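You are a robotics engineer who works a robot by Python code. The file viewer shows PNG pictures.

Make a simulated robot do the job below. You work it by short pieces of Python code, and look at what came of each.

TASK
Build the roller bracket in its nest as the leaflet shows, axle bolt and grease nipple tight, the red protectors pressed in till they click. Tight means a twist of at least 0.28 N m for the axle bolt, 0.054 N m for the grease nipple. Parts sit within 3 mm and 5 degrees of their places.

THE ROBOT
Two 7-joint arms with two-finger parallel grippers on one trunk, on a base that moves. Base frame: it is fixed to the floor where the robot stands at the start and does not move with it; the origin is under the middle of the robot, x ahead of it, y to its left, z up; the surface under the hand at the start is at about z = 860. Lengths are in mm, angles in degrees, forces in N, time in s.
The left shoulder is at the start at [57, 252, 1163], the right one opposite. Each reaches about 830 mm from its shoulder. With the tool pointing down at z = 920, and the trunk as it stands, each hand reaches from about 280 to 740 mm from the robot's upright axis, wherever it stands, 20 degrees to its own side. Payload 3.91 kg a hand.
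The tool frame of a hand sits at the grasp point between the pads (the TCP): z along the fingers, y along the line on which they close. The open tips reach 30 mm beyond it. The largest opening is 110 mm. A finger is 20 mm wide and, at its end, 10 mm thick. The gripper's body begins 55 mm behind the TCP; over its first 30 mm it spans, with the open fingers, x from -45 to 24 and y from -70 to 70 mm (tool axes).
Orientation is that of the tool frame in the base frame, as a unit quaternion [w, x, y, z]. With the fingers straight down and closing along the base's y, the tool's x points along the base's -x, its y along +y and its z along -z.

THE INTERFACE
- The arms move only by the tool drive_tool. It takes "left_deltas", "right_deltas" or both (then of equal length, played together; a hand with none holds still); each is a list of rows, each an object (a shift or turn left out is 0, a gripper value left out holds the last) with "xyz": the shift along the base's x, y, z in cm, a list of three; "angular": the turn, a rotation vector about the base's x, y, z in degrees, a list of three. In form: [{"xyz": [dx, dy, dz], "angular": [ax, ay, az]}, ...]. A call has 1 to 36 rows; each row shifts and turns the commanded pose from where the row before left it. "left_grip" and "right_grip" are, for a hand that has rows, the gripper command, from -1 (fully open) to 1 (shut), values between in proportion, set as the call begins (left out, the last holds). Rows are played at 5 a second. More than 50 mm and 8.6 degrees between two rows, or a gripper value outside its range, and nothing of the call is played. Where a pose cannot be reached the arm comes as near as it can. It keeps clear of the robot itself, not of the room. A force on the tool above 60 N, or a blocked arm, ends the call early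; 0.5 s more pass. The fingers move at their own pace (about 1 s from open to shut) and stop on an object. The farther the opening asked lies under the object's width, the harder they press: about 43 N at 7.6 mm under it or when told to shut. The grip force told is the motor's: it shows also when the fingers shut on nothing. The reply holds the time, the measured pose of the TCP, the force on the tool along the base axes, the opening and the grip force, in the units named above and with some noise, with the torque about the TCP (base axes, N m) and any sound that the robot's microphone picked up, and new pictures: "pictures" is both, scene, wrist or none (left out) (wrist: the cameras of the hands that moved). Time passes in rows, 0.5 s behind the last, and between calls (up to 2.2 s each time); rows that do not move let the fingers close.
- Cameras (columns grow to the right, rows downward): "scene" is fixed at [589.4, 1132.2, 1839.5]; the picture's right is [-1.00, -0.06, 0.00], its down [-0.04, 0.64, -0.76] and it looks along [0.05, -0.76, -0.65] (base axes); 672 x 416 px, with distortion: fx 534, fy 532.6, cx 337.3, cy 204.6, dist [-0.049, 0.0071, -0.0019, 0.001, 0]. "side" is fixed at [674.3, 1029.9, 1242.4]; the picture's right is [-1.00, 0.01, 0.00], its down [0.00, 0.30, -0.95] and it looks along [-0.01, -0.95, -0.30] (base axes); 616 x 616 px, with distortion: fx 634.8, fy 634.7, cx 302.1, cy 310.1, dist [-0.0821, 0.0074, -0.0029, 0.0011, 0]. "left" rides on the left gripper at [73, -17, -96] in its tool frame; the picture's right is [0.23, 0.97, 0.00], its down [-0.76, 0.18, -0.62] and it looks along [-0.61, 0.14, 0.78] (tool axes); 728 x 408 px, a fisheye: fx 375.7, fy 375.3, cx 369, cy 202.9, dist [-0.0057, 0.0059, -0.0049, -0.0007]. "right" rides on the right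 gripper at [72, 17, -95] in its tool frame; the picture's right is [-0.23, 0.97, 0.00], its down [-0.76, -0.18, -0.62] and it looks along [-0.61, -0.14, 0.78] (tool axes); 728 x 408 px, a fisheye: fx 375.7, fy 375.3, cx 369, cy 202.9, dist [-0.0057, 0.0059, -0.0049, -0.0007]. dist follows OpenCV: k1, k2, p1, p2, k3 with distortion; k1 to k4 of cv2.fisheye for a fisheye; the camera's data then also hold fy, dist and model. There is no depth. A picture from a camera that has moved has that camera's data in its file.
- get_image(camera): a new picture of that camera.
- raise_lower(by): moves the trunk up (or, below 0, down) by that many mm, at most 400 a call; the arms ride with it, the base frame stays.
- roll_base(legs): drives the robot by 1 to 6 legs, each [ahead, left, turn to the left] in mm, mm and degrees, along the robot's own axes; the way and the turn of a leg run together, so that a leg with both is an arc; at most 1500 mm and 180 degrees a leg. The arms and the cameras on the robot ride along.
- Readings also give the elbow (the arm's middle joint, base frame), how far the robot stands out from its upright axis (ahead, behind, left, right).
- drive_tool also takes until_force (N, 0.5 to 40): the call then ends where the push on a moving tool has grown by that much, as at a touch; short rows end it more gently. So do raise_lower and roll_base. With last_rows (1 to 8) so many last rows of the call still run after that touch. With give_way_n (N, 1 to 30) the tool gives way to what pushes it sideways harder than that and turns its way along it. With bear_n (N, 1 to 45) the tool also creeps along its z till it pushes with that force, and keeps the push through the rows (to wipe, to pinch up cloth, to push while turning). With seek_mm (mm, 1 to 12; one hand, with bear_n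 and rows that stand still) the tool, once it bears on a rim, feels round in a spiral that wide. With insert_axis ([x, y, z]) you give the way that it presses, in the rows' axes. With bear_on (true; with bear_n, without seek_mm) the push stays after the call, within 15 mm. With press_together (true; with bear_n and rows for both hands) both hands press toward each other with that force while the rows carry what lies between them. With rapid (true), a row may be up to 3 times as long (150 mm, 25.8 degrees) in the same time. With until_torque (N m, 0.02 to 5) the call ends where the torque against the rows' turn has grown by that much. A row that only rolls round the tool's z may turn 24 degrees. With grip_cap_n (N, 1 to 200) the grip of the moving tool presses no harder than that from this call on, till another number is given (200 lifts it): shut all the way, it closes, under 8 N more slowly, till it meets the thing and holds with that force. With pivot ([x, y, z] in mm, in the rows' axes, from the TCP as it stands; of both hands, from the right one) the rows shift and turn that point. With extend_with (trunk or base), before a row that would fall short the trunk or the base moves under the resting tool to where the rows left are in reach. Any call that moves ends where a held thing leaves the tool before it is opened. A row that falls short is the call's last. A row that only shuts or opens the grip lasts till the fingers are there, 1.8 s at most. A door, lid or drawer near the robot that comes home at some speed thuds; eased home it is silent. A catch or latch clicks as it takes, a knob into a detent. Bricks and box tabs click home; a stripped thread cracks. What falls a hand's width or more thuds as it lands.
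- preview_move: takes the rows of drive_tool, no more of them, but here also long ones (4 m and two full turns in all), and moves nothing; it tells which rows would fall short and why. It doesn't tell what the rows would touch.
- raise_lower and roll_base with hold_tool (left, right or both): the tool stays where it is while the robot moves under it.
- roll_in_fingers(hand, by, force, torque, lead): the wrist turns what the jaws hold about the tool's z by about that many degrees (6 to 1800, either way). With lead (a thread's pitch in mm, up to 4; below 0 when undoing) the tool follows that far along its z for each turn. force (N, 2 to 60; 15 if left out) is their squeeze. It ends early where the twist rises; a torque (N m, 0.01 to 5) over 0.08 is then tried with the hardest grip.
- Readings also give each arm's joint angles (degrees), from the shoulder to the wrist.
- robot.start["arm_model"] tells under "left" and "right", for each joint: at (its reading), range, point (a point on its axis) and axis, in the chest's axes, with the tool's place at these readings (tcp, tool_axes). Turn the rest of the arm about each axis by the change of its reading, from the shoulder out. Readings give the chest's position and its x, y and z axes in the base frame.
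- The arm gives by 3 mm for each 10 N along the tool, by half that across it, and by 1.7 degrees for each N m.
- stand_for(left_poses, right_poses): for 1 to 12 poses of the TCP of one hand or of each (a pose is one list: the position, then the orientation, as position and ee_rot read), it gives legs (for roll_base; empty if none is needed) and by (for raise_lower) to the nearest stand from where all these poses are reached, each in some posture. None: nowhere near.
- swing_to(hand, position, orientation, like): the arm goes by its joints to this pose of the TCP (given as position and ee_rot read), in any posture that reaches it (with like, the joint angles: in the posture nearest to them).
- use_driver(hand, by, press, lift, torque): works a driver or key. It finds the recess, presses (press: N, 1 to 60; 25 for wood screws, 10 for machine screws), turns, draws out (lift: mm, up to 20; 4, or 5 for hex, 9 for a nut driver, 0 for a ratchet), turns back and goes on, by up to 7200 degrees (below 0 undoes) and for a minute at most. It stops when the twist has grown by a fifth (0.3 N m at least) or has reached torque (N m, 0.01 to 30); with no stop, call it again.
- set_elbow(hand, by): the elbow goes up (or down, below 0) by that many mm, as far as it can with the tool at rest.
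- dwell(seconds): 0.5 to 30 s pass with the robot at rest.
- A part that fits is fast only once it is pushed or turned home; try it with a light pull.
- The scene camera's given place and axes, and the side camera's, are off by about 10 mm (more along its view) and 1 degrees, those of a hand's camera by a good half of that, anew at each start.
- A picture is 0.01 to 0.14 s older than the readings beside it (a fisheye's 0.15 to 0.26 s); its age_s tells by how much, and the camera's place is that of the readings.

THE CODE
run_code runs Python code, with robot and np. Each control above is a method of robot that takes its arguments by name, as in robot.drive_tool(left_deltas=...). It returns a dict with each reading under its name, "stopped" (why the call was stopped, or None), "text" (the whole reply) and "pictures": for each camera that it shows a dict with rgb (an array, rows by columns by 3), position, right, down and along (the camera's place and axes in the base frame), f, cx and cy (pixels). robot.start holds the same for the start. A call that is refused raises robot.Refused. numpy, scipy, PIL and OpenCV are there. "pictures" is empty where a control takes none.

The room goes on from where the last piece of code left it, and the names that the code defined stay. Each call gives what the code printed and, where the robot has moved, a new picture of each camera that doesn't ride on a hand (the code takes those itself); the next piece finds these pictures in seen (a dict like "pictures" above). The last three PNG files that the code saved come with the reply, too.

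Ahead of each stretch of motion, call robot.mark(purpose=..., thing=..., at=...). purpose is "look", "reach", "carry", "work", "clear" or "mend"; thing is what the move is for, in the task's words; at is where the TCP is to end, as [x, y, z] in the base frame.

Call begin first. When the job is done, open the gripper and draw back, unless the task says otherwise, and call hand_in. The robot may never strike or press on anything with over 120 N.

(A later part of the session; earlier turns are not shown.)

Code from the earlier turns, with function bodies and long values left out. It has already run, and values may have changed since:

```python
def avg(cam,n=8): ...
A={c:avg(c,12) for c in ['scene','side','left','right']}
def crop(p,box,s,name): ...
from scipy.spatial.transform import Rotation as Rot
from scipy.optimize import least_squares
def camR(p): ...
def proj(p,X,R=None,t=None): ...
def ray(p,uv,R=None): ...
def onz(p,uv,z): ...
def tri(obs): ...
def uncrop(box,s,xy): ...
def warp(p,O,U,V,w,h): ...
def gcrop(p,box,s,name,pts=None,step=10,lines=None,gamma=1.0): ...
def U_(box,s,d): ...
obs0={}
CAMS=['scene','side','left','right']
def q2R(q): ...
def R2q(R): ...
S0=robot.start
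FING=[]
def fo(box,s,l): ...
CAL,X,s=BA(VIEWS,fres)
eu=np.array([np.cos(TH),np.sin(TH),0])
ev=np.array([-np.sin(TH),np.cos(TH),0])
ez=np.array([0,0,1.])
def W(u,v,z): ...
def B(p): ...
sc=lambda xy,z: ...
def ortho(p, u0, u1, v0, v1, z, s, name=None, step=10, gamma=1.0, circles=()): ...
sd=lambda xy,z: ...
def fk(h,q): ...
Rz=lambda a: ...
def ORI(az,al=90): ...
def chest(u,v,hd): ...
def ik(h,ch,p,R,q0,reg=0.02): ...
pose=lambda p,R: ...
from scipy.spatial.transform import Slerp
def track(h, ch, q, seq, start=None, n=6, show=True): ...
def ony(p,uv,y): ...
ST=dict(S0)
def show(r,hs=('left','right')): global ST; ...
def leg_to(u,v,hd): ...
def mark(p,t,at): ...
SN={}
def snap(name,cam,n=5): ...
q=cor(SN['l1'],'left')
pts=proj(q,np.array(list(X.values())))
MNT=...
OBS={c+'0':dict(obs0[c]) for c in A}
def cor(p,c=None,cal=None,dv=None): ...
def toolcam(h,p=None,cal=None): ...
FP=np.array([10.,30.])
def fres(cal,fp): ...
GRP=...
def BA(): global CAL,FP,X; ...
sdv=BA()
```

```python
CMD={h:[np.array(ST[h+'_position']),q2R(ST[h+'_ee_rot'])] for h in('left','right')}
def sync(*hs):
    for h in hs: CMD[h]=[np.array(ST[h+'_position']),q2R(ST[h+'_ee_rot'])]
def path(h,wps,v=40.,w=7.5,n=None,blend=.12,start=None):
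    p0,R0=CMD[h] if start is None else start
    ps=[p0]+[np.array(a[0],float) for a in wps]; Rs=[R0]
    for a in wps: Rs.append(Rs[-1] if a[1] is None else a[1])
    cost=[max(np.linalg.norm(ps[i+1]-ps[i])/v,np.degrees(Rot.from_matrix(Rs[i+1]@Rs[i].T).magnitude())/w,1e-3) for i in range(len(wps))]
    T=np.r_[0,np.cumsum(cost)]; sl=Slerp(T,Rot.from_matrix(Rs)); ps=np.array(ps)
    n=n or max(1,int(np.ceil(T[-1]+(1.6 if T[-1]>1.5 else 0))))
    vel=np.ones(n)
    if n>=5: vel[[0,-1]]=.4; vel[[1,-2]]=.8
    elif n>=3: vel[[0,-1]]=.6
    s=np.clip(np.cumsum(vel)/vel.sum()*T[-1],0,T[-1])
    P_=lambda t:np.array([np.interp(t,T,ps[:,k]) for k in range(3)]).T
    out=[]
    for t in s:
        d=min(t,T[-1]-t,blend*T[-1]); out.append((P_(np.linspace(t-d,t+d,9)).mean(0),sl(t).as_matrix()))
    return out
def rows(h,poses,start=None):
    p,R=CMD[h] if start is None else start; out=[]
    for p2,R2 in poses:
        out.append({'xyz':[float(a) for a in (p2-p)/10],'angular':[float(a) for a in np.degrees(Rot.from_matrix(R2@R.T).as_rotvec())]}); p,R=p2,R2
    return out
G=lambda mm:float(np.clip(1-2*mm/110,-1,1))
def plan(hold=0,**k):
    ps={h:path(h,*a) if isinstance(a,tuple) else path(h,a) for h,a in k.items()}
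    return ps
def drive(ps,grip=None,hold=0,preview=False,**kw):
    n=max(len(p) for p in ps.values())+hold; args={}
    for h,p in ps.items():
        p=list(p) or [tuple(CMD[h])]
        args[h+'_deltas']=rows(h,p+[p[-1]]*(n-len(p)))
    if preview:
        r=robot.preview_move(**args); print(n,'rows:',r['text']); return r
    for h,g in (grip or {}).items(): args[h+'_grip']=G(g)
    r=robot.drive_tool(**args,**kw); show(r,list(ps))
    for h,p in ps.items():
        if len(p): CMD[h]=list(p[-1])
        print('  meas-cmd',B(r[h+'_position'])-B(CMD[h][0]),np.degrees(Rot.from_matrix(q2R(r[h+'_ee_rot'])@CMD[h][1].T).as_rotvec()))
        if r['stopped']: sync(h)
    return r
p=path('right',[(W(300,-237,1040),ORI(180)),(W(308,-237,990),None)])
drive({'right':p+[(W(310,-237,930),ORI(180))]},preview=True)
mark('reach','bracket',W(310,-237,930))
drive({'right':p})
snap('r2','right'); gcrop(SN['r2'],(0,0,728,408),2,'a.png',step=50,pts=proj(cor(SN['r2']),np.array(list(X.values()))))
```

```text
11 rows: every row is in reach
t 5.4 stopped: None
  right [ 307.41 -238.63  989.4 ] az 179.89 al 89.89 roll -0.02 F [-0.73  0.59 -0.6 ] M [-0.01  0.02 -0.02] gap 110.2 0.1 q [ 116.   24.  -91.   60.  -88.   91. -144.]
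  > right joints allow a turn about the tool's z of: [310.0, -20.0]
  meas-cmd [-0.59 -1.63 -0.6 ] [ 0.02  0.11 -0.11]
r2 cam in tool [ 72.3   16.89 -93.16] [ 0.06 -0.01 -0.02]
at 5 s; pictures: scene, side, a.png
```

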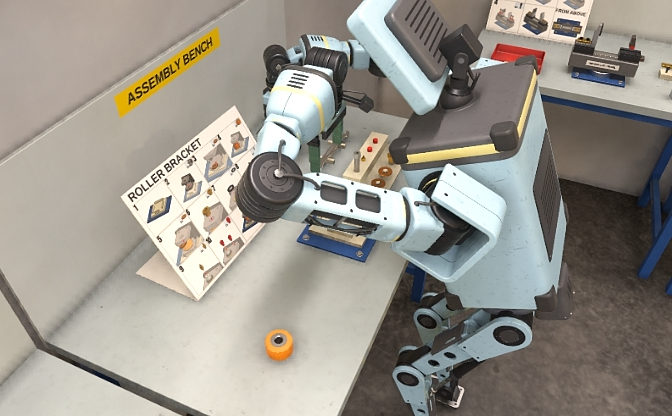

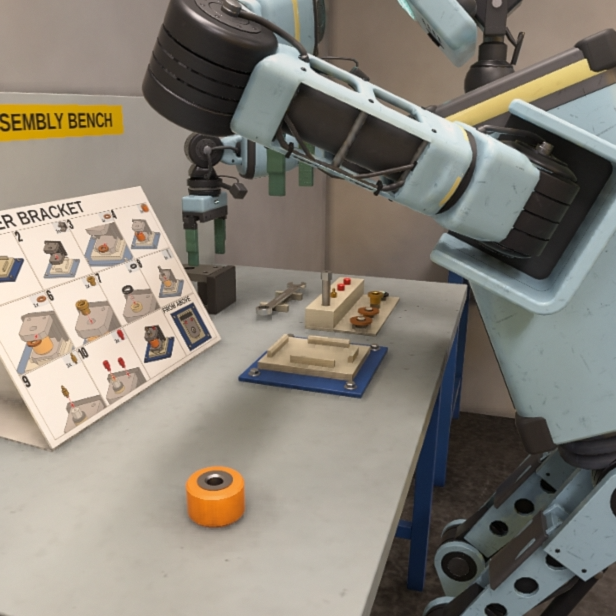

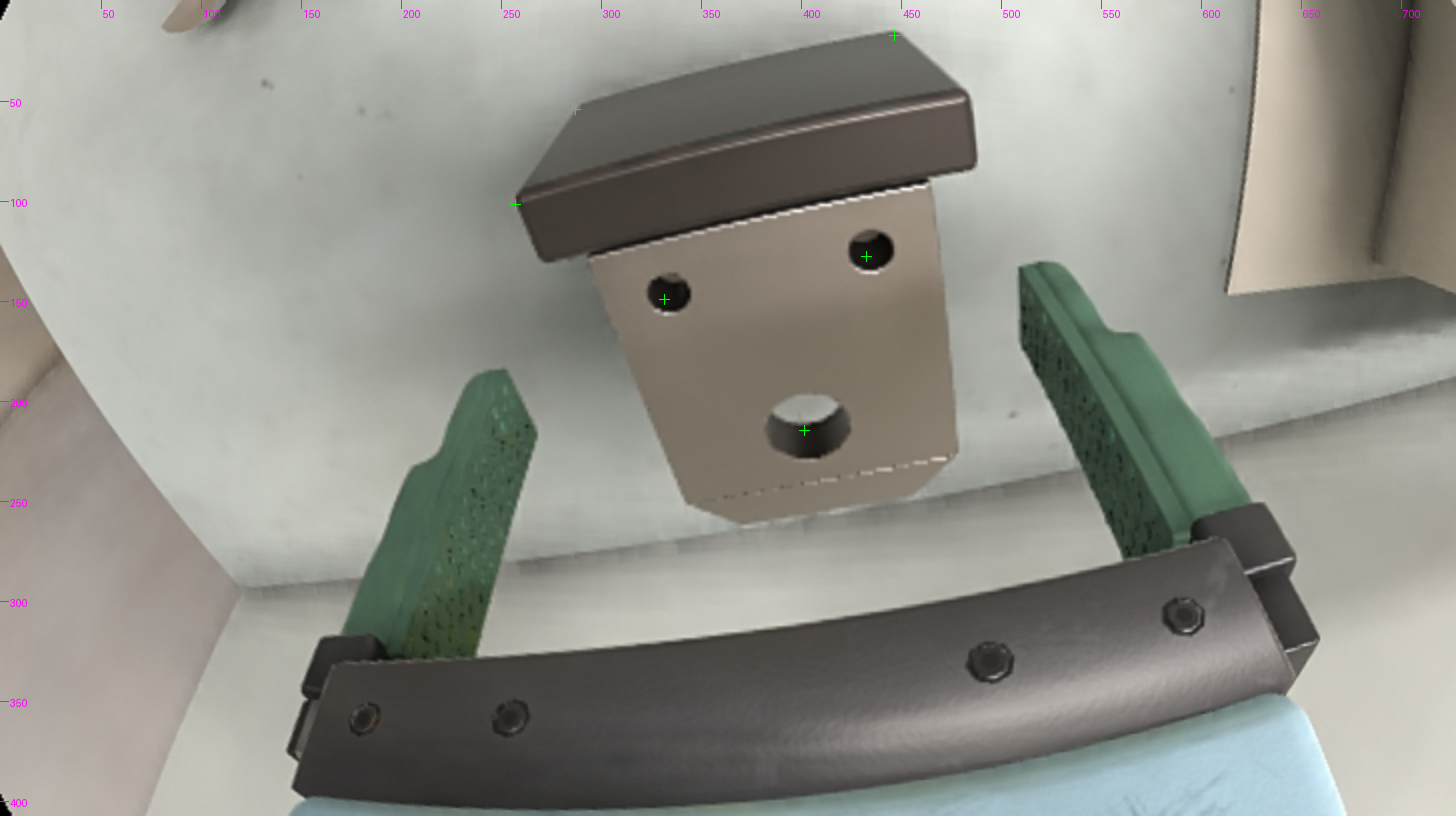

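```python
from scipy.ndimage import map_coordinates, gaussian_filter1d
def circ(c,r,n=48,a0=0,a1=360,e1=None,e2=None):
    e1=eu if e1 is None else e1; e2=ev if e2 is None else e2
    a=np.radians(np.linspace(a0,a1,n)); return c+r*(np.cos(a)[:,None]*e1+np.sin(a)[:,None]*e2)
def fitcirc(q,c,r,dr=2.0,arcs=((0,360),),n=72,fixr=False,it=3,e1=None,e2=None,ret=False):
    """fit a level circle (centre c, radius r) to the colour edges of picture q"""
    e1=eu if e1 is None else e1; e2=ev if e2 is None else e2
    c=np.array(c,float); a=np.radians(np.concatenate([np.linspace(x,y,max(4,int(n*(y-x)/360)),endpoint=False) for x,y in arcs]))
    D=np.cos(a)[:,None]*e1+np.sin(a)[:,None]*e2
    for k in range(it):
        rr=np.linspace(r-dr,r+dr,61); uv=proj(q,c+D[:,None]*rr[None,:,None])
        I=np.stack([map_coordinates(q['f32'][...,j],[uv[...,1],uv[...,0]],order=3,mode='nearest') for j in range(3)],-1)
        g=np.linalg.norm(gaussian_filter1d(I,2,axis=1,order=1),axis=-1); i=g.argmax(1); ok=(i>2)&(i<58)
        P2=np.c_[np.cos(a),np.sin(a)][ok]*rr[i][ok,None]
        s=least_squares(lambda x:np.linalg.norm(P2-x[:2],axis=1)-(r if fixr else x[2]),[0,0,r],loss='cauchy',f_scale=.2)
        P3=c+P2[:,:1]*e1+P2[:,1:]*e2
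        c=c+s.x[0]*e1+s.x[1]*e2; r=r if fixr else s.x[2]; dr=max(dr*.7,min(dr,1.0))
    return (c,r,float(np.median(abs(s.fun))))+((P3,) if ret else ())
OBS['r2']=U_((0,0),2,dict(hR=(669,293),hL=(871,251),H=(808,426),qR=(581,104),qL=(897,30)))
sdv=BA()
for k in('H','hL','hR','qL','qR','bNR','cNR','bolt'): print(k,B(X[k]),sdv[k])
q=cor(SN['r2'])
cs=[fitcirc(q,X[k],r) for k,r in[('H',10.8),('hL',4.8),('hR',4.8)]]
for c in cs: print(B(c[0]),c[1:])
ortho(q,260,395,-300,-175,X['H'][2],9,'a.png',circles=[(*B(c[0])[:2],c[1]) for c in cs])
snap('s2','side'); gcrop(SN['s2'],(170,180,260,325),10,'b.png',gamma=.6)
```

```text
rms 0.5455100516942497 [ 9.63 30.01]
scene [ -4.36  -1.32 -11.7   -0.79   0.18  -0.44] [4.36 4.35 3.62 0.16 0.16 0.14]
side [-5.52  0.36 -9.82 -0.14  0.71 -0.38] [2.18 1.79 2.08 0.09 0.1  0.11]
left [-4.76  2.67 -0.21  0.3   0.07 -0.72] [0.45 0.51 0.71 0.13 0.11 0.09]
right [ -4.99  -7.54 -12.78   0.48  -0.13   0.1 ] [0.45 0.5  0.72 0.12 0.1  0.1 ]
H [ 349.2  -235.17  934.67] [1.03 0.72 1.37]
hL [ 301.23 -211.58  934.77] [0.83 0.56 1.36]
hR [ 301.5  -259.83  934.8 ] [0.75 0.72 1.37]
qL [ 266.9  -185.27  857.56] [0.72 0.59 1.35]
qR [ 267.75 -286.26  857.5 ] [0.67 0.71 1.36]
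bNR [-95.98 -97.37 863.78] [0.76 0.85 1.05]
cNR [-73.43 -60.52 876.23] [0.71 0.74 1.  ]
bolt [  43.82 -198.69  960.94] [0.55 0.51 0.97]
[ 349.79 -235.11  934.67] (np.float64(11.30745640615005), 0.16316588920839248)
[ 301.1  -211.46  934.77] (np.float64(5.275681381776607), 0.06887369007504374)
[ 301.61 -259.82  934.8 ] (np.float64(5.135515483039592), 0.06794347479086538)
at 5 s; pictures: a.png, b.png
```

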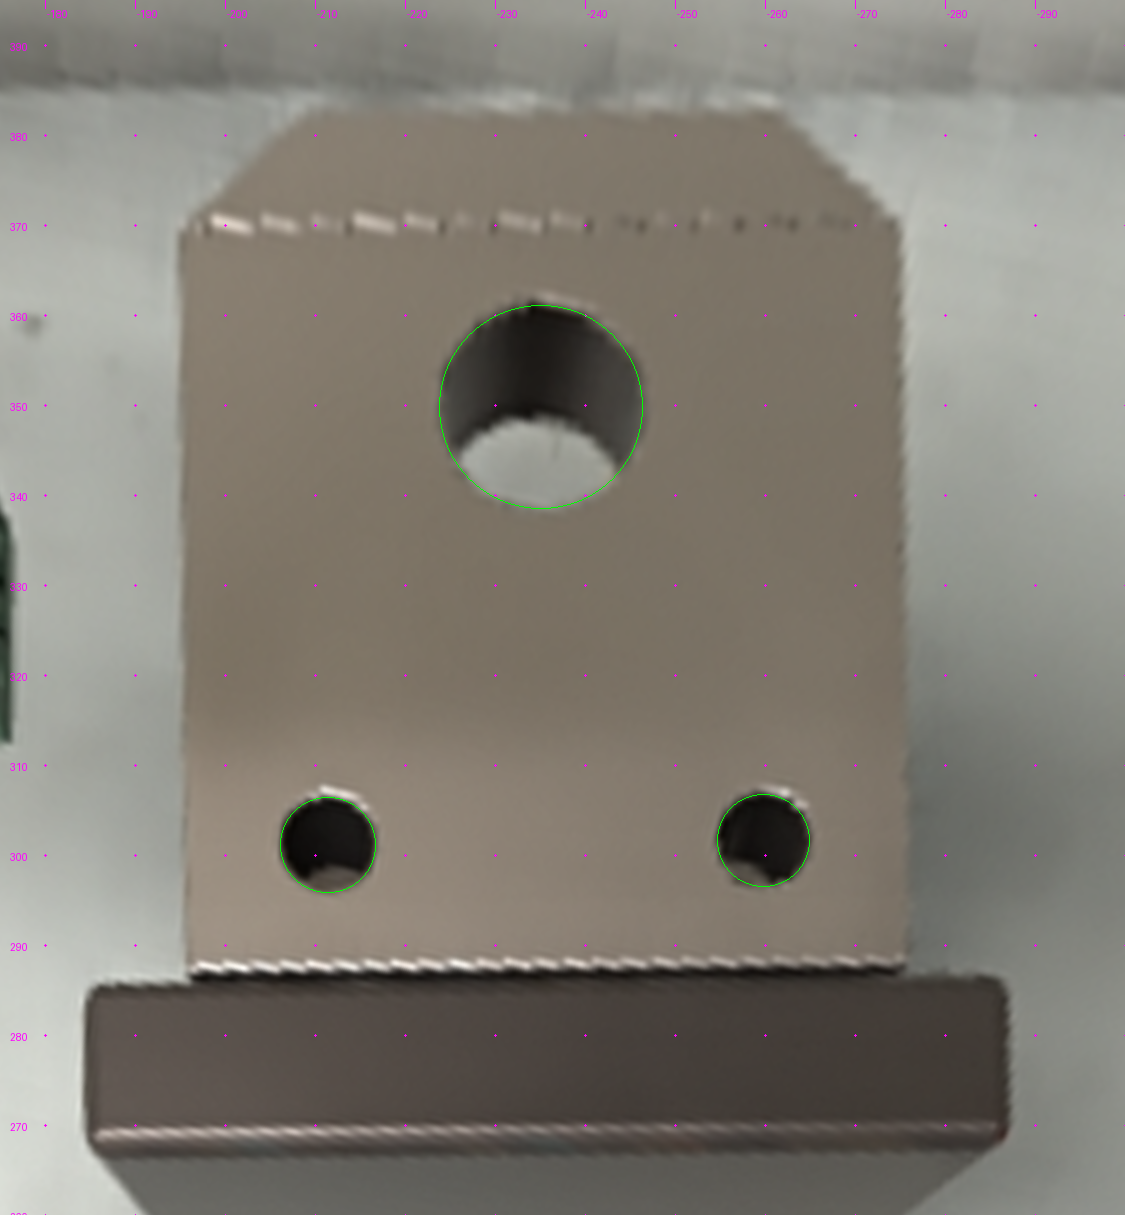

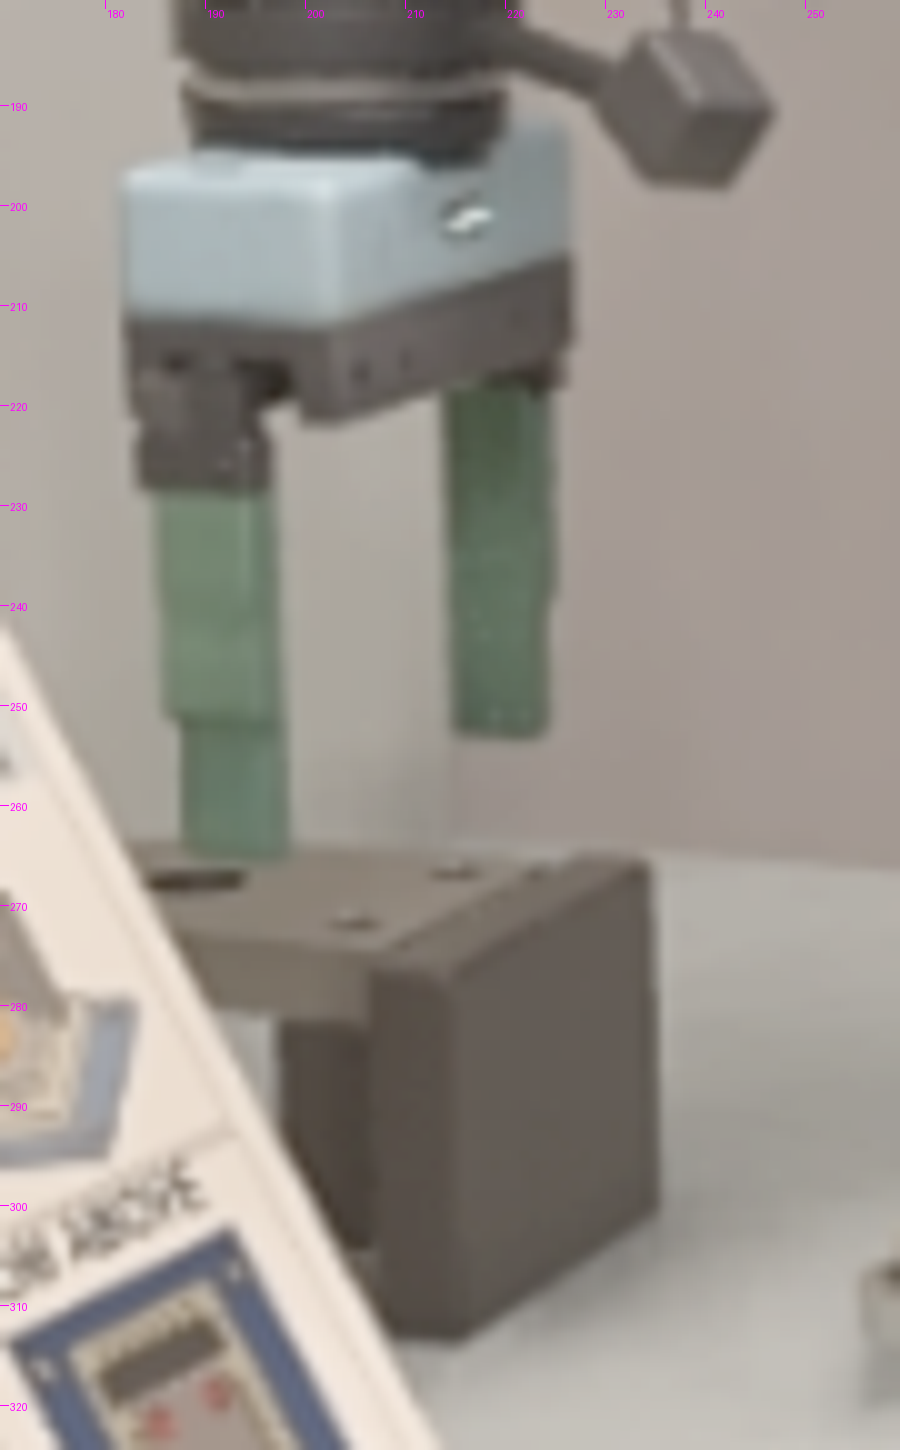

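```python
VAR={'left':.25,'right':.25}
def drive(ps,grip=None,hold=0,preview=False,free=True,**kw):
    n=max(1,max(len(p) for p in ps.values())+hold); args={}
    for h,p in ps.items():
        p=list(p) or [tuple(CMD[h])]
        args[h+'_deltas']=rows(h,p+[p[-1]]*(n-len(p)))
    if preview:
        r=robot.preview_move(**args); print(n,'rows:',r['text']); return r
    for h,g in (grip or {}).items(): args[h+'_grip']=G(g)
    r=robot.drive_tool(**args,**kw); show(r,list(ps))
    for h,p in ps.items():
        d=np.linalg.norm(p[-1][0]-CMD[h][0]) if len(p) else 0
        if len(p): CMD[h]=[np.array(p[-1][0]),np.array(p[-1][1])]
        e=np.array(r[h+'_position'])-CMD[h][0]; er=Rot.from_matrix(q2R(r[h+'_ee_rot'])@CMD[h][1].T).as_rotvec()
        print('  meas-cmd',np.array([e@eu,e@ev,e[2]]),np.degrees(er))
        if r['stopped']: sync(h); VAR[h]=.25
        elif free:
            VAR[h]+=.01+(0.004*d)**2; k=VAR[h]/(VAR[h]+.25); CMD[h][0]=CMD[h][0]+k*e; VAR[h]*=1-k
            CMD[h][1]=Rot.from_rotvec(k*er).as_matrix()@CMD[h][1]
    return r
CMD['right'][0]=CMD['right'][0]*.25+.75*np.array(ST['right_position'])
drive({'right':path('right',[(W(309,-235.5,930),ORI(180.6))],v=20)},grip={'right':98})
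drive({'right':[]},grip={'right':0},hold=1,free=False)
snap('r3','right'); gcrop(SN['r3'],(0,0,728,408),2,'a.png',step=50,pts=proj(cor(SN['r3']),np.array(list(X.values()))))
```

```text
t 6.8 stopped: None
  right [ 309.02 -234.37  929.  ] az -179.53 al 89.91 roll -0.13 F [ 0.85 -0.02  0.3 ] M [ 0.01  0.   -0.02] gap 98.0 0.0 q [ 111.   22.  -92.   58.  -90.   85. -145.]
  > right joints allow a turn about the tool's z of: [310.0, -20.0]
  meas-cmd [ 0.02  1.13 -1.  ] [-0.09  0.13 -0.13]
t 7.8 stopped: None
  right [ 309.75 -235.28  931.7 ] az -179.53 al 90.02 roll -0.11 F [ 1.6 -2.2  0. ] M [-0.    0.04  0.01] gap 80.2 43.2 q [ 111.   23.  -93.   58.  -91.   85. -145.]
  > left_mean force: [0.19, 0.28, -0.38]
  > right_mean force: [0.21, -1.52, 0.01]
  > right joints allow a turn about the tool's z of: [310.0, -20.0]
  meas-cmd [ 0.74 -0.41  2.26] [-0.06 -0.06 -0.06]
r3 cam in tool [ 75.13  16.7  -93.66] [ 0.16 -0.07 -0.04]
at 8 s; pictures: scene, side, a.png
```

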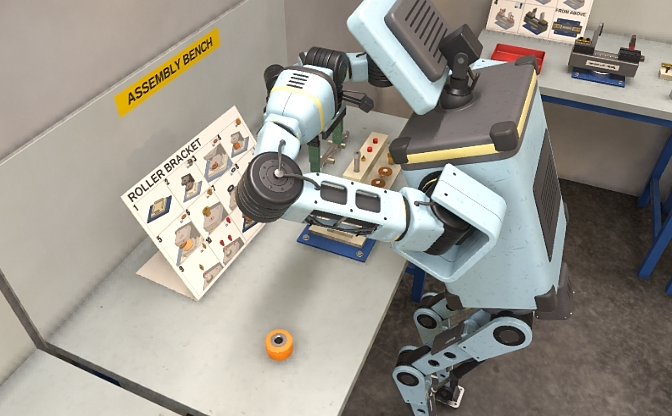

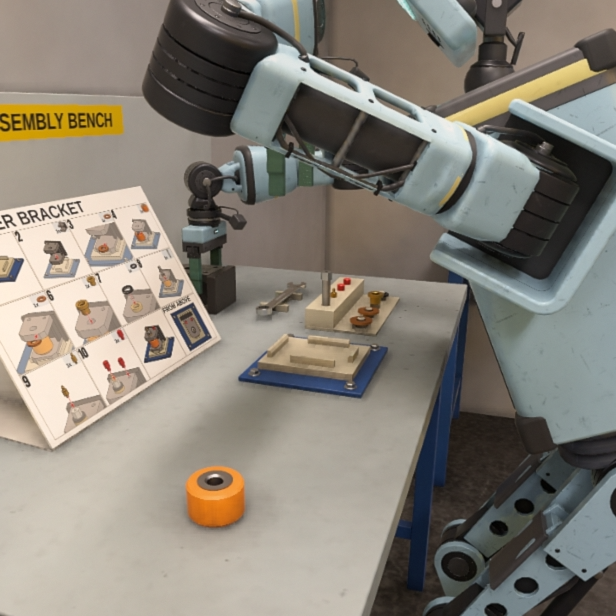

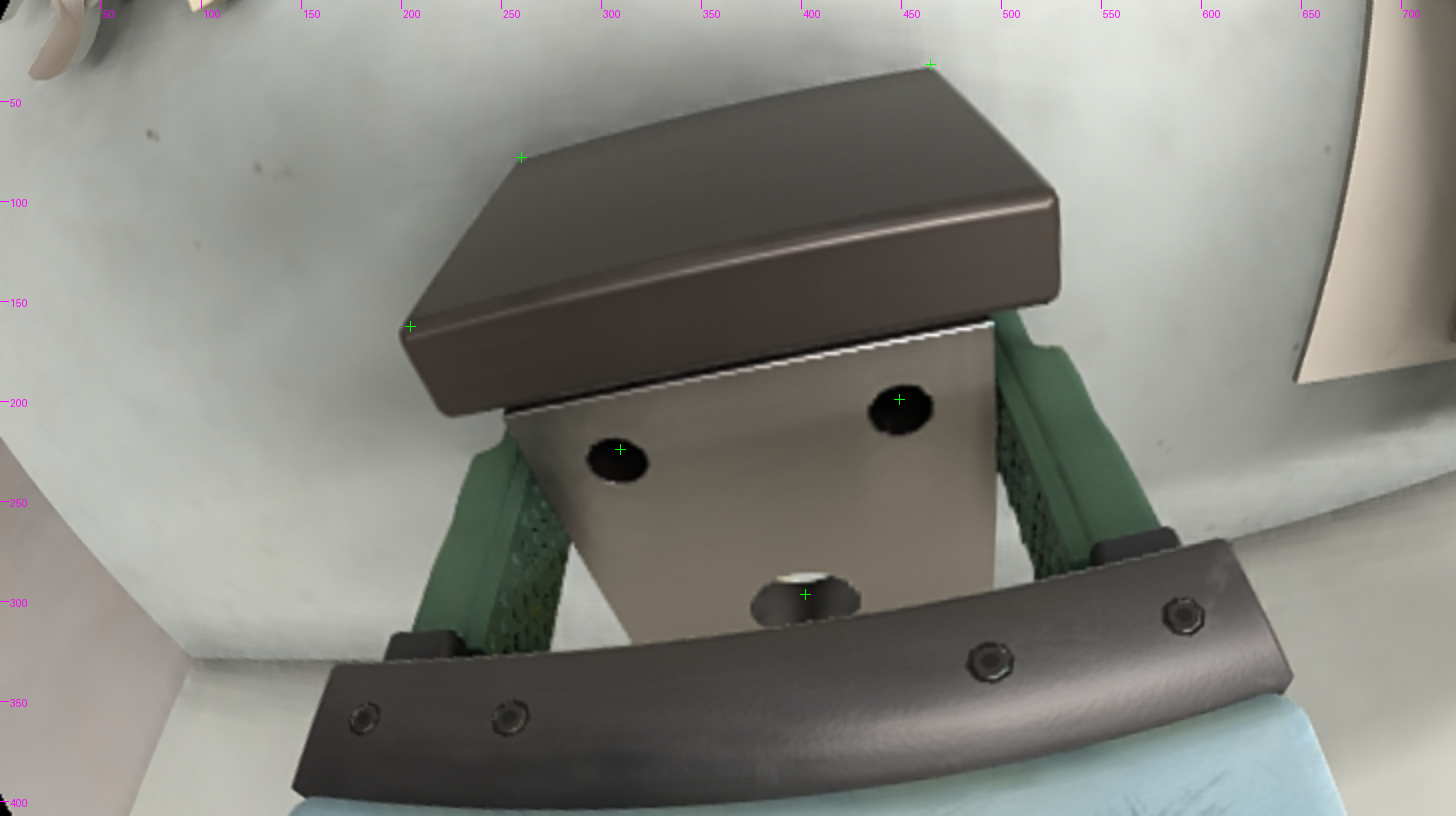

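```python
for v in('r1','r2','r3'):
    s=SN[v]['ST']; t,R,pts=fk('right',s['right_joint angles']); Rc=np.array(s['chest axes']).T
    c1=np.array(SN['r1']['ST']['chest position'])
    print(v,s['chest position'],s['robot x, y, heading'],s['chest axes'],s['right_joint angles'],s['left_joint angles'],s['left_position'],s['trunk travel left (down, up)'])
    print('   fk',B(c1+Rc@t),B(s['right_position']),np.degrees(Rot.from_matrix(Rc@R@SN[v]['R'].T).as_rotvec()), 'elb',c1+Rc@pts[3]-s['right_elbow'])
print([k for k in ST])
```

```text
r1 [346.5, 153.1, 1172.0] [308.8, 166.1, -18.8] [[0.8628, -0.2966, -0.4094], [0.325, 0.9457, -0.0002], [0.3872, -0.1329, 0.9124]] [124.9, 43.2, -70.1, 117.8, -69.3, 109.7, -100.3] [138.0, 34.7, -77.4, 119.2, 120.5, -102.0, 90.1] [676.6, 166.7, 1174.9] [-424.0, 90.0]
   fk [  57.87 -218.97 1146.65] [  59.2 -219.6 1146.2] [ 0.07 -0.13  0.09] elb [-1.53  1.59 -2.02]
r2 [346.4, 153.1, 1172.3] [309.0, 166.1, -18.8] [[0.8631, -0.2968, -0.4087], [0.3252, 0.9457, 0.0], [0.3865, -0.1329, 0.9127]] [116.3, 23.7, -91.3, 59.7, -88.1, 90.7, -144.0] [137.9, 34.7, -77.4, 119.2, 120.5, -102.0, 90.0] [676.5, 166.6, 1175.1] [-424.0, 90.0]
   fk [ 306.14 -238.05  989.67] [ 307.41 -238.63  989.4 ] [-0.08 -0.07  0.12] elb [-0.05 -1.17  0.54]
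r3 [346.4, 152.8, 1172.3] [309.0, 166.1, -18.8] [[0.863, -0.2967, -0.4089], [0.3252, 0.9456, 0.0002], [0.3866, -0.1331, 0.9126]] [111.1, 22.7, -92.6, 58.4, -90.6, 85.3, -144.8] [137.9, 34.7, -77.4, 119.2, 120.5, -102.0, 90.0] [676.6, 166.3, 1175.0] [-424.0, 90.0]
   fk [ 307.86 -234.29  930.34] [ 309.75 -235.28  931.7 ] [-0.05 -0.1   0.14] elb [ 0.04  2.92 -0.22]
['stopped', 'text', 'time_s', 'left_position', 'left_ee_rot', 'left_wrist_force', 'left_mean force', 'left_moment', 'left_finger_gap', 'left_finger_force', 'left_joint angles', 'left_elbow', 'right_position', 'right_ee_rot', 'right_wrist_force', 'right_mean force', 'right_moment', 'right_finger_gap', 'right_finger_force', 'right_joint angles', 'right_elbow', "right joints allow a turn about the tool's z of", 'trunk travel left (down, up)', 'robot x, y, heading', 'stands out', 'chest position', 'chest axes', 'pictures']
at 8 s; pictures: none, as the robot has not moved
```

```python
LOG={'left':[],'right':[]}; STAND=[0]
def fkw(h,r):
    t,R,_=fk(h,r[h+'_joint angles']); u,s,vt=np.linalg.svd(np.array(r['chest axes']).T); Rc=u@vt
    return np.array(r['chest position'])+Rc@t, Rot.from_matrix(Rc@R).as_matrix()
def log(h,r):
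    t,R=fkw(h,r); p=robot.get_image(camera=h)['pictures'][h]
    Ra=q2R(r[h+'_ee_rot']); Rb=camR(p)@MNT[h][1].T
    LOG[h].append(dict(st=STAND[0],t=t,R=R,e1=np.array(r[h+'_position'])-t,e2=p['position']-Ra@MNT[h][0]-t,er=(Rot.from_matrix(Ra@R.T).as_rotvec()+Rot.from_matrix(Rb@R.T).as_rotvec())/2,q=r[h+'_joint angles'],chest=r['chest position'],F=r[h+'_wrist_force']))
def est(h,r,st=None):
    st=STAND[0] if st is None else st
    t,R=fkw(h,r); L=[l for l in LOG[h] if l['st']==st]
    w=np.array([1/(1+(np.linalg.norm(np.array(l['q'])-r[h+'_joint angles'])/80)**2) for l in L]); w/=w.sum()
    return t+w@np.array([.6*l['e1']+.4*l['e2'] for l in L]), Rot.from_rotvec(w@np.array([l['er'] for l in L])).as_matrix()@R
for v,h in [('r1','right'),('r2','right'),('r3','right'),('l1','left')]:
    r=SN[v]['ST']; p=SN[v]; t,R=fkw(h,r); Ra=p['R']; Rb=camR(p)@MNT[h][1].T; p['st']=0
    LOG[h].append(dict(st=0,t=t,R=R,e1=p['tcp']-t,e2=p['position']-Ra@MNT[h][0]-t,er=(Rot.from_matrix(Ra@R.T).as_rotvec()+Rot.from_matrix(Rb@R.T).as_rotvec())/2,q=r[h+'_joint angles'],chest=r['chest position'],F=r[h+'_wrist_force']))
Bv=lambda e:np.array([e@eu,e@ev,e[2]])
def angs(R):
    Rb=np.stack([eu,ev,ez])@R
    return np.degrees([np.arctan2(Rb[0,1],-Rb[1,1]),np.arctan2(-Rb[2,2],Rb[2,0]),np.arcsin(Rb[2,1])])
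def drive(ps,grip=None,hold=0,preview=False,free=True,**kw):
    n=max(1,max(len(p) for p in ps.values())+hold); args={}
    for h,p in ps.items():
        p=list(p) or [tuple(CMD[h])]
        args[h+'_deltas']=rows(h,p+[p[-1]]*(n-len(p)))
    if preview:
        r=robot.preview_move(**args); print(n,'rows:',r['text']); return r
    for h,g in (grip or {}).items(): args[h+'_grip']=G(g)
    r=robot.drive_tool(**args,**kw); show(r,list(ps))
    for h,p in ps.items():
        d=np.linalg.norm(p[-1][0]-CMD[h][0]) if len(p) else 0
        if len(p): CMD[h]=[np.array(p[-1][0]),np.array(p[-1][1])]
        log(h,r); t,R=est(h,r)
        e=t-CMD[h][0]; er=Rot.from_matrix(R@CMD[h][1].T).as_rotvec()
        print('  est',B(t),angs(R),'est-cmd',Bv(e),np.degrees(er))
        if r['stopped']: CMD[h]=[t,R]; VAR[h]=.2
        elif free:
            VAR[h]+=.02+(0.006*d)**2; k=VAR[h]/(VAR[h]+.2); CMD[h][0]=CMD[h][0]+k*e; VAR[h]*=1-k
            CMD[h][1]=Rot.from_rotvec(k*er).as_matrix()@CMD[h][1]
    return r
def snap(name,cam,n=5):
    p=avg(cam,n); p['cam']=cam; p['ST']={k:v for k,v in ST.items() if k!='pictures'}; p['st']=STAND[0]
    if cam in MNT: p['tcp'],p['R']=est(cam,ST); p['gap']=ST[cam+'_finger_gap']
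    SN[name]=p; return p
def refresh():
    for v,p in SN.items():
        if p['cam'] in MNT and 'st' in p: p['tcp'],p['R']=est(p['cam'],p['ST'],p['st'])
refresh()
CMD['right']=list(est('right',ST)); print(B(CMD['right'][0]))
pr=path('right',[(W(307,-234,965),None),(W(270,-215,1040),ORI(150)),(W(150,-135,1050),ORI(85)),(W(35,-15,1025),ORI(15)),(W(18,1.5,980),ORI(0))],v=22,w=8,blend=.05)
pl=path('left',[(W(40,300,1175),ORI(130)),(W(60,400,1160),ORI(30))],w=8,n=len(pr)-4)
drive({'right':pr,'left':pl},preview=True)
for a,b in zip(pr,pl+[pl[-1]]*4): print(B(a[0]),angs(a[1])[0].round(),B(b[0]))
```

```text
[ 308.91 -235.17  930.32]
27 rows: every row is in reach
[ 308.44 -234.88  938.84] -179.0 [  14.37   96.36 1174.91]
[ 306.23 -233.67  955.48] -179.0 [  17.41  120.56 1174.92]
[ 300.7  -230.78  975.37] 176.0 [  21.22  150.8  1174.93]
[ 292.5  -226.55  994.39] 169.0 [  25.03  181.04 1174.94]
[ 283.28 -221.82 1013.07] 161.0 [  28.83  211.29 1174.96]
[ 273.19 -216.27 1028.78] 153.0 [  32.47  239.89 1174.9 ]
[ 261.31 -209.02 1038.37] 146.0 [  35.65  264.08 1174.63]
[ 247.65 -200.1  1041.86] 138.0 [  38.45  284.58 1174.2 ]
[ 233.3  -190.54 1043.06] 130.0 [  40.81  300.82 1173.57]
[ 218.96 -180.98 1044.25] 122.0 [  42.76  313.19 1172.77]
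[ 204.62 -171.41 1045.45] 115.0 [  44.3   321.5  1171.78]
[ 190.28 -161.85 1046.64] 107.0 [  45.7   328.5  1170.72]
[ 175.94 -152.29 1047.84] 99.0 [  47.1   335.51 1169.67]
[ 161.7  -142.48 1048.77] 91.0 [  48.5   342.52 1168.62]
[ 147.98 -131.45 1048.41] 84.0 [  49.91  349.53 1167.57]
[ 134.81 -119.1  1046.66] 76.0 [  51.31  356.54 1166.52]
[ 122.03 -105.82 1043.92] 68.0 [  52.71  363.55 1165.47]
[ 109.27  -92.5  1041.15] 60.0 [  54.11  370.56 1164.42]
[  96.51  -79.18 1038.37] 52.0 [  55.51  377.57 1163.36]
[  83.75  -65.86 1035.6 ] 45.0 [  56.92  384.58 1162.31]
[  70.98  -52.55 1032.82] 37.0 [  58.32  391.59 1161.26]
[  58.22  -39.23 1030.05] 29.0 [  59.44  397.2  1160.42]
[  45.82  -26.33 1026.23] 21.0 [  60.  400. 1160.]
[  35.24  -15.49 1017.19] 14.0 [  60.  400. 1160.]
[  26.58   -6.83 1002.65] 8.0 [  60.  400. 1160.]
[ 20.86  -1.27 987.56] 3.0 [  60.  400. 1160.]
[ 18.    1.5 980. ] -0.0 [  60.  400. 1160.]
at 8 s; pictures: scene, side
```

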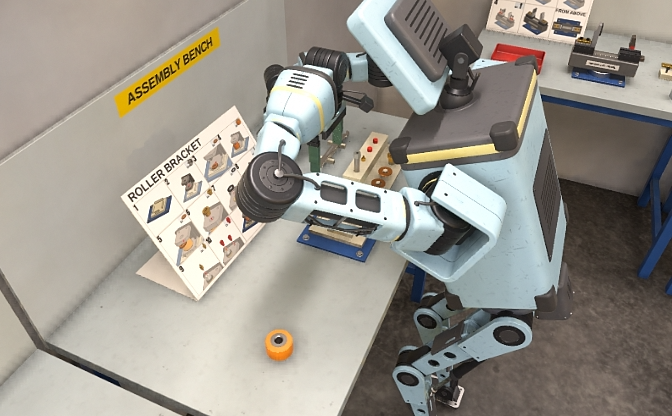

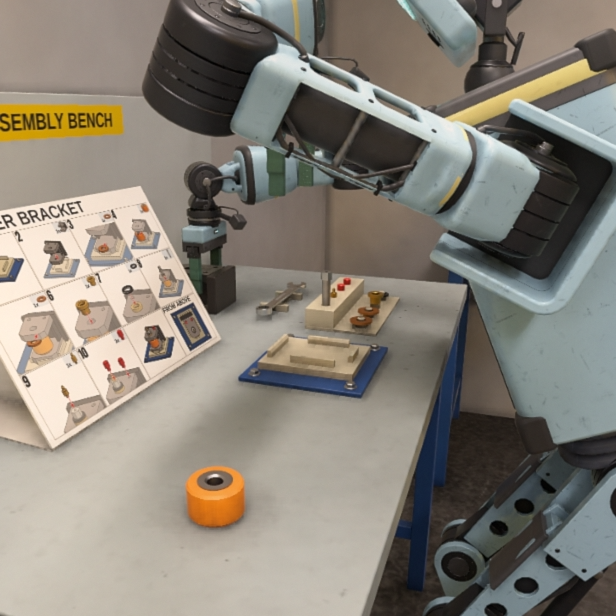

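```python
mark('carry','bracket',W(18,1.5,949))
r=drive({'right':pr[:2]},free=False)
if -25<r['right_wrist_force'][2]<-1 and r['right_finger_gap']>75:
    r=drive({'right':pr[2:],'left':pl})
snap('r4','right'); snap('l4','left'); snap('s4','side'); snap('c4','scene')
gcrop(SN['r4'],(0,0,728,408),2,'a.png',step=50,pts=proj(cor(SN['r4']),np.array(list(X.values()))))
gcrop(SN['s4'],(230,230,400,410),7,'b.png',gamma=.7)
gcrop(SN['l4'],(0,0,728,408),2,'c.png',step=50,pts=proj(cor(SN['l4']),np.array(list(X.values()))))
```

```text
t 8.8 stopped: None
  right [ 305.98 -234.47  952.6 ] az -179.30 al 89.91 roll -0.13 F [  1.4   -0.68 -24.  ] M [-0.   -0.12  0.01] gap 80.2 43.2 q [ 113.   24.  -92.   61.  -90.   88. -144.]
  > right joints allow a turn about the tool's z of: [310.0, -20.0]
  est [ 306.63 -234.64  952.49] [-179.42   89.83   -0.21] est-cmd [ 0.4  -0.97 -2.99] [0.04 0.22 0.06]
t 15.0 stopped: None
  right [ 19.51   1.95 978.9 ] az 0.47 al 90.08 roll 0.24 F [ -0.95  -0.01 -28.  ] M [-0.01  0.05  0.  ] gap 80.2 42.8 q [125.   7. -99. 111. -82.  79. 102.]
  left [  59.79  400.37 1159.7 ] az 29.91 al 90.00 roll 0.00 F [-0.35  0.09  0.5 ] M [0.03 0.   0.02] gap 109.7 0.1 q [ 139.   77.  -86.  108.  106. -116. -115.]
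  > left joints allow a turn about the tool's z of: [50.0, -280.0]
  > right joints allow a turn about the tool's z of: [70.0, -270.0]
  est [ 19.14   1.48 978.75] [ 0.49 90.11  0.26] est-cmd [ 1.14 -0.02 -1.25] [-0.21  0.19  0.49]
  est [  60.12  400.17 1159.77] [30.02 90.02 -0.05] est-cmd [ 0.12  0.17 -0.23] [0.04 0.03 0.02]
at 15 s; pictures: scene, side, a.png, b.png, c.png
```

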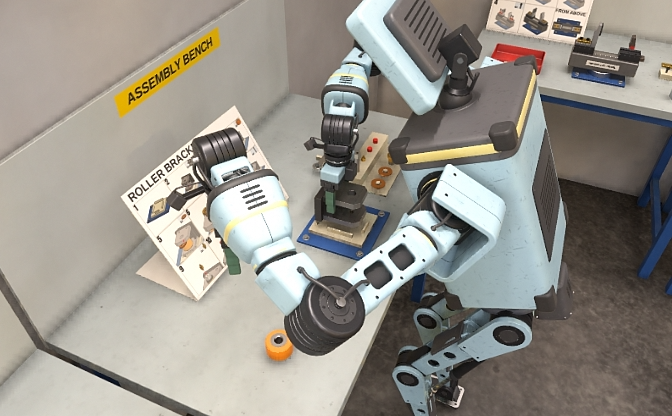

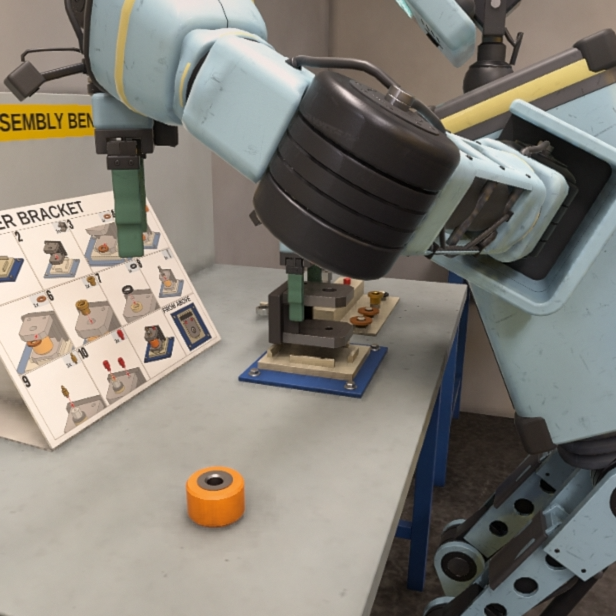

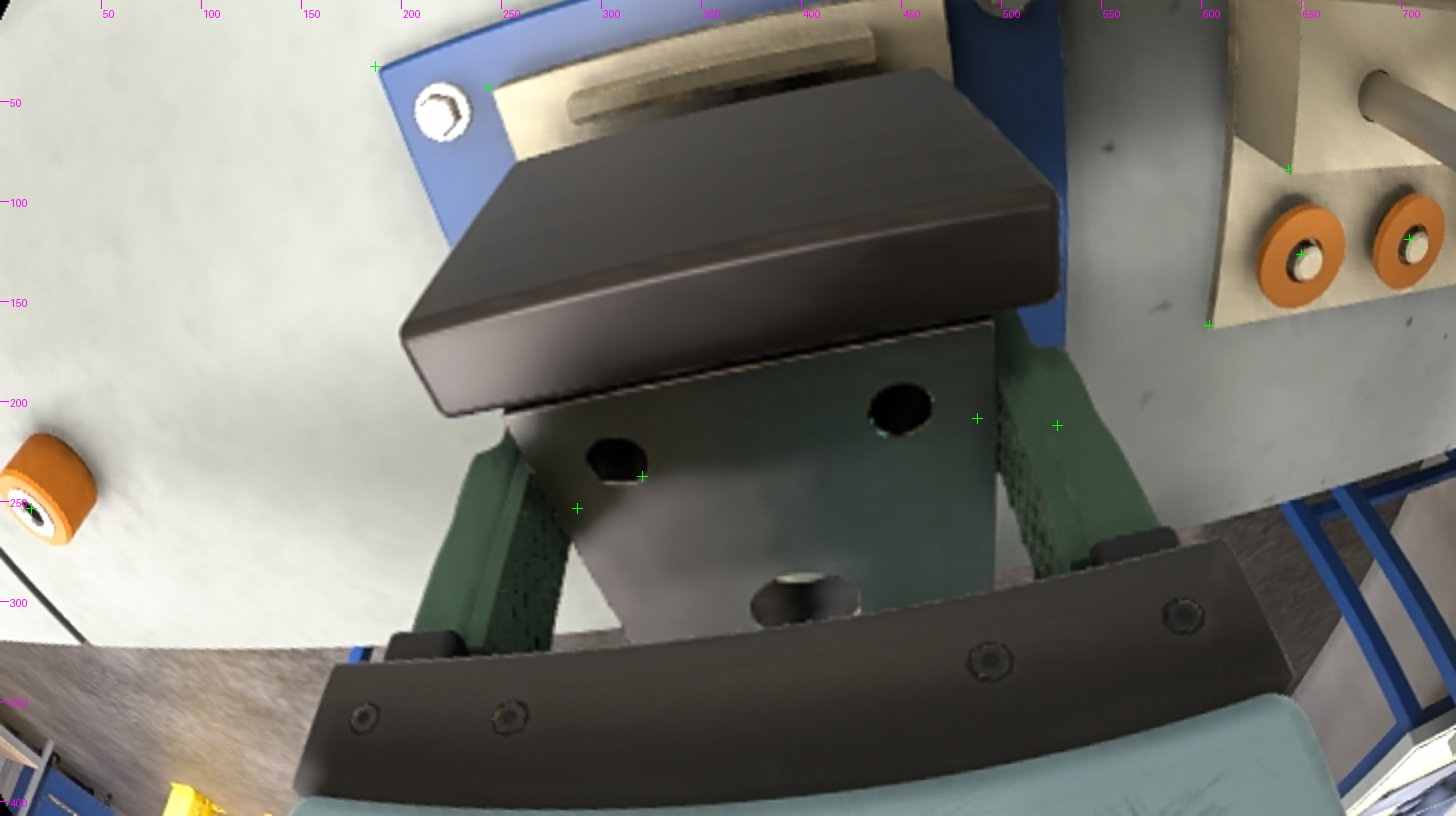

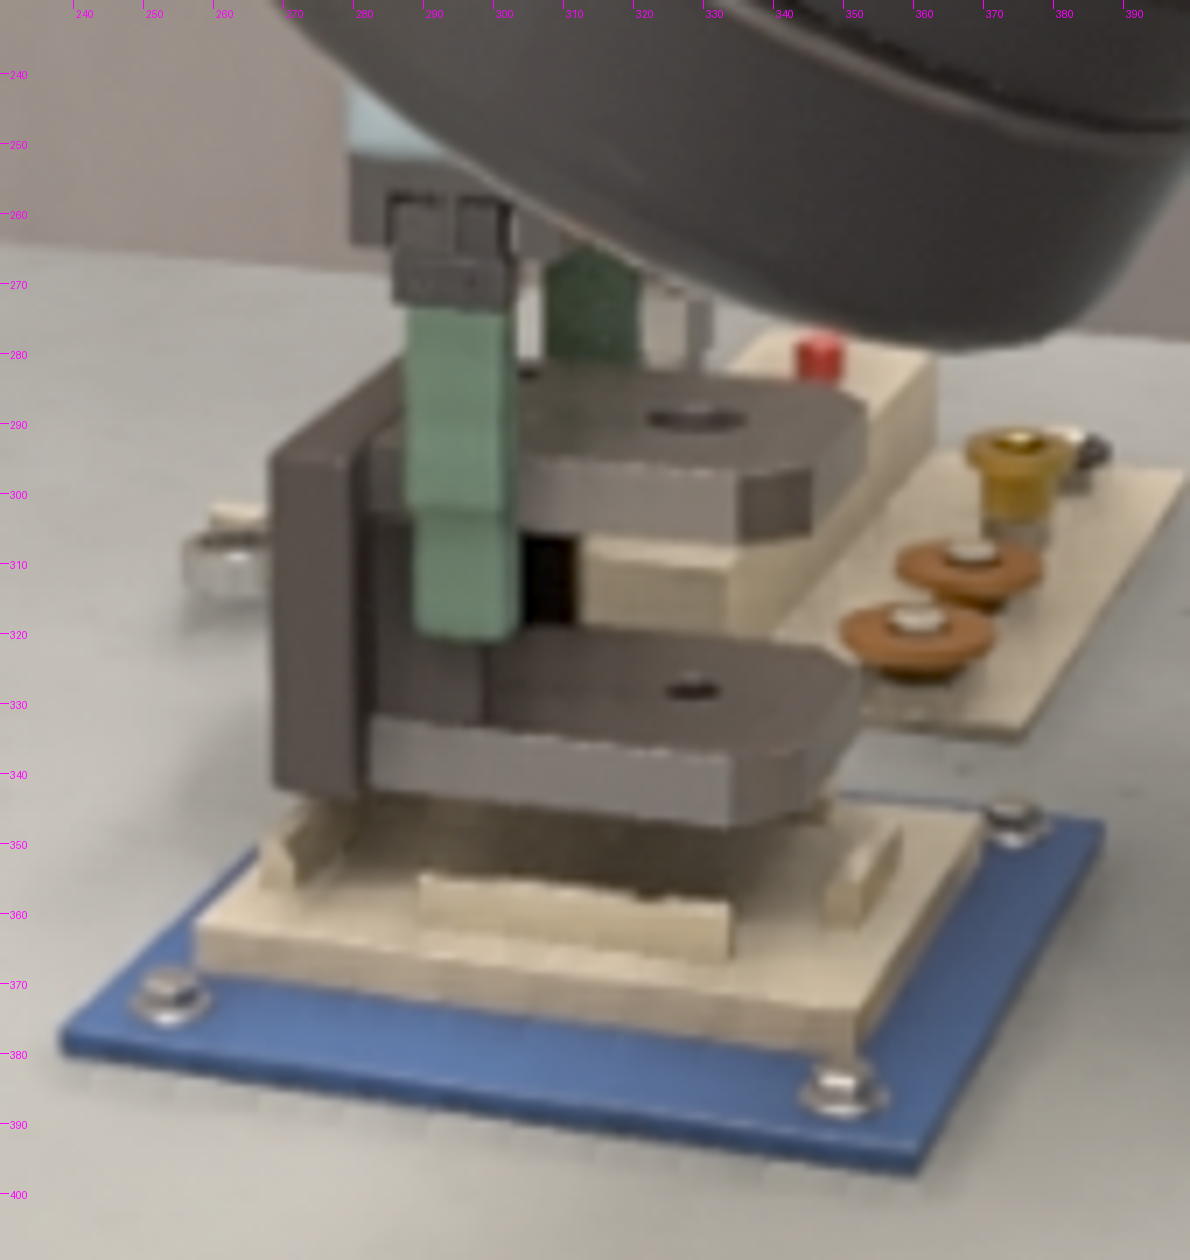

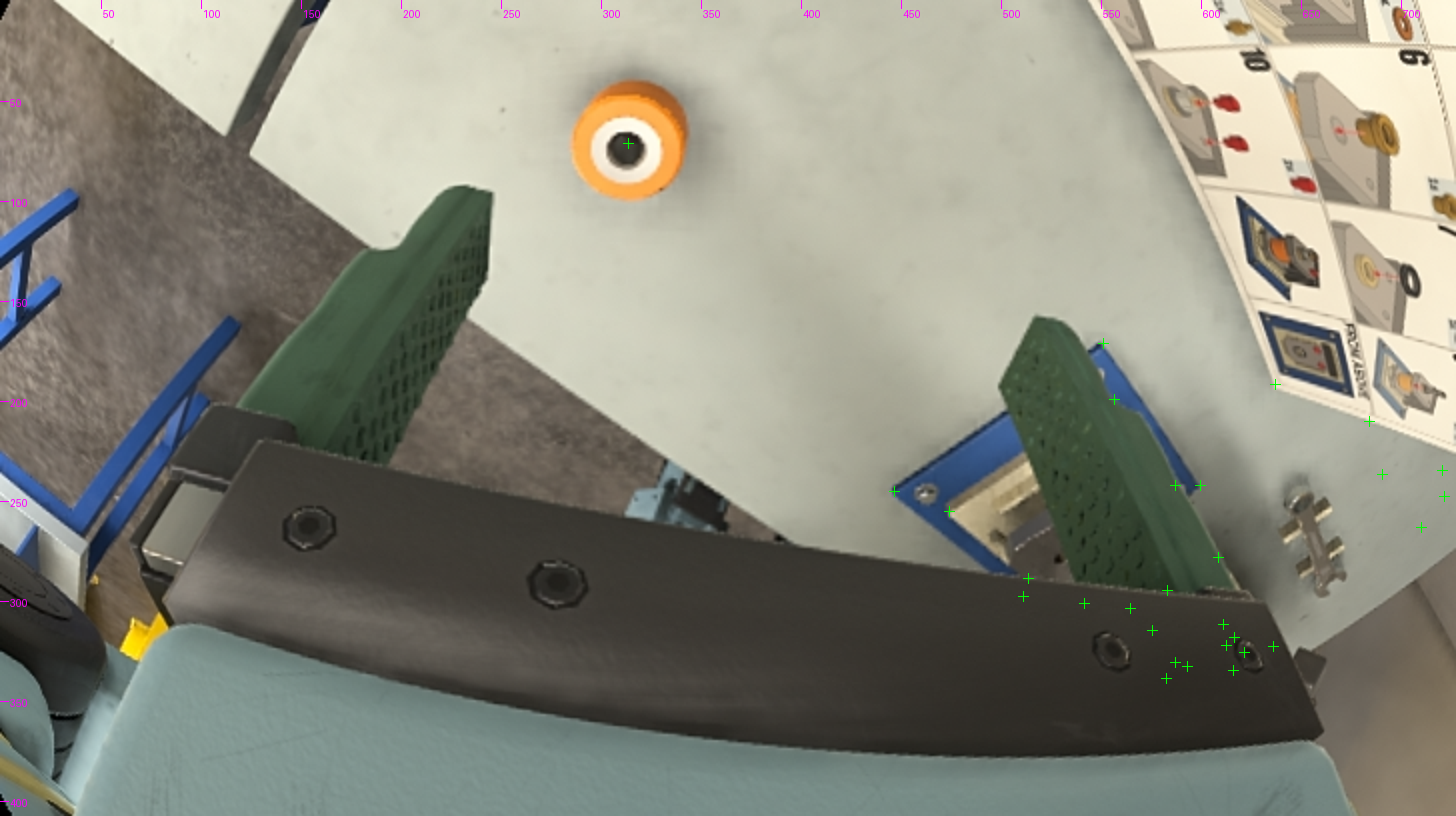

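```python
refresh()
def cen(v,c,r,**k):
    q=cor(SN[v]); f=fitcirc(q,c,r,**k); return proj(q,f[0]),f
# holes in r2,r3
for v in('r2','r3'):
    OBS.setdefault(v,{})
    for k,r_ in[('hL',5.2),('hR',5.2)]+([('H',11.3)] if v=='r2' else []):
        uv,f=cen(v,X[k],r_,dr=2.5); print(v,k,B(f[0]),f[1:]); OBS[v][k]=uv
OBS['r4']={}; OBS['l4']={}
for v,k,r_ in[('r4','cu2',20.4),('r4','cu1',20.4),('right0','cu2',20.4),('right0','cu1',20.4),('left0','cu1',20.4),('right0','blk',15.6),('left0','blk',15.6),('l4','roll',17.7),('l1','roll',17.7),('side0','roll',17.7),('scene0','roll',17.7)]:
    uv,f=cen(v,X[k],r_,dr=4); print(v,k,B(f[0]),f[1:],uv-OBS[v].get(k,uv)); OBS[v][k]=uv
gcrop(SN['r4'],(175,0,305,100),10,'a.png',pts=proj(cor(SN['r4']),np.array(list(X.values()))))
gcrop(SN['r4'],(590,20,728,180),8,'b.png',pts=proj(cor(SN['r4']),np.array(list(X.values()))))
gcrop(SN['l4'],(430,155,660,300),6,'c.png',pts=proj(cor(SN['l4']),np.array(list(X.values()))))
```

```text
r2 hL [ 300.62 -211.46  934.77] (np.float64(5.278234156570131), 0.08115572991458109)
r2 hR [ 301.19 -259.86  934.8 ] (np.float64(5.139575599375454), 0.0796735904672885)
r2 H [ 349.39 -235.11  934.67] (np.float64(11.320345221077961), 0.1650607085692899)
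r3 hL [ 301.27 -211.38  934.77] (np.float64(5.3133863891470305), 0.11684298952208261)
r3 hR [ 301.75 -260.43  934.8 ] (np.float64(5.262140145254555), 0.11998033270810238)
r4 cu2 [ -29.38 -195.95  875.39] (np.float64(21.17759804916032), 0.109358757384598) [0. 0.]
r4 cu1 [ -28.81 -257.28  875.4 ] (np.float64(23.1915428020127), 0.6684143850533104) [0. 0.]
right0 cu2 [ -26.1  -192.91  875.39] (np.float64(21.130977575789533), 0.2955590903982035) [0.49 0.69]
right0 cu1 [ -27.18 -256.78  875.4 ] (np.float64(21.72049324306082), 0.35454105123472957) [-0.07 -0.31]
left0 cu1 [ -26.45 -256.5   875.4 ] (np.float64(22.009092820647425), 0.4656948401684655) [-0.12  0.39]
right0 blk [ -27.04 -382.72  875.23] (np.float64(16.37512987306018), 0.32938138065945566) [ 0.01 -0.36]
left0 blk [ -25.85 -382.66  875.23] (np.float64(17.293374523990796), 0.5455882017894869) [0.12 0.52]
l4 roll [-21.53 411.78 893.15] (np.float64(18.220049383277722), 0.18702250674753707) [0. 0.]
l1 roll [-17.13 414.61 893.15] (np.float64(18.018542442284577), 0.15659885393839623) [0.56 0.94]
side0 roll [-17.21 413.04 893.15] (np.float64(18.46272151533352), 0.24328581949222539) [ 0.08 -0.07]
scene0 roll [-18.05 414.36 893.15] (np.float64(17.8951288141148), 0.24362677849484626) [-0.11  0.19]
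at 15 s; pictures: a.png, b.png, c.png
```

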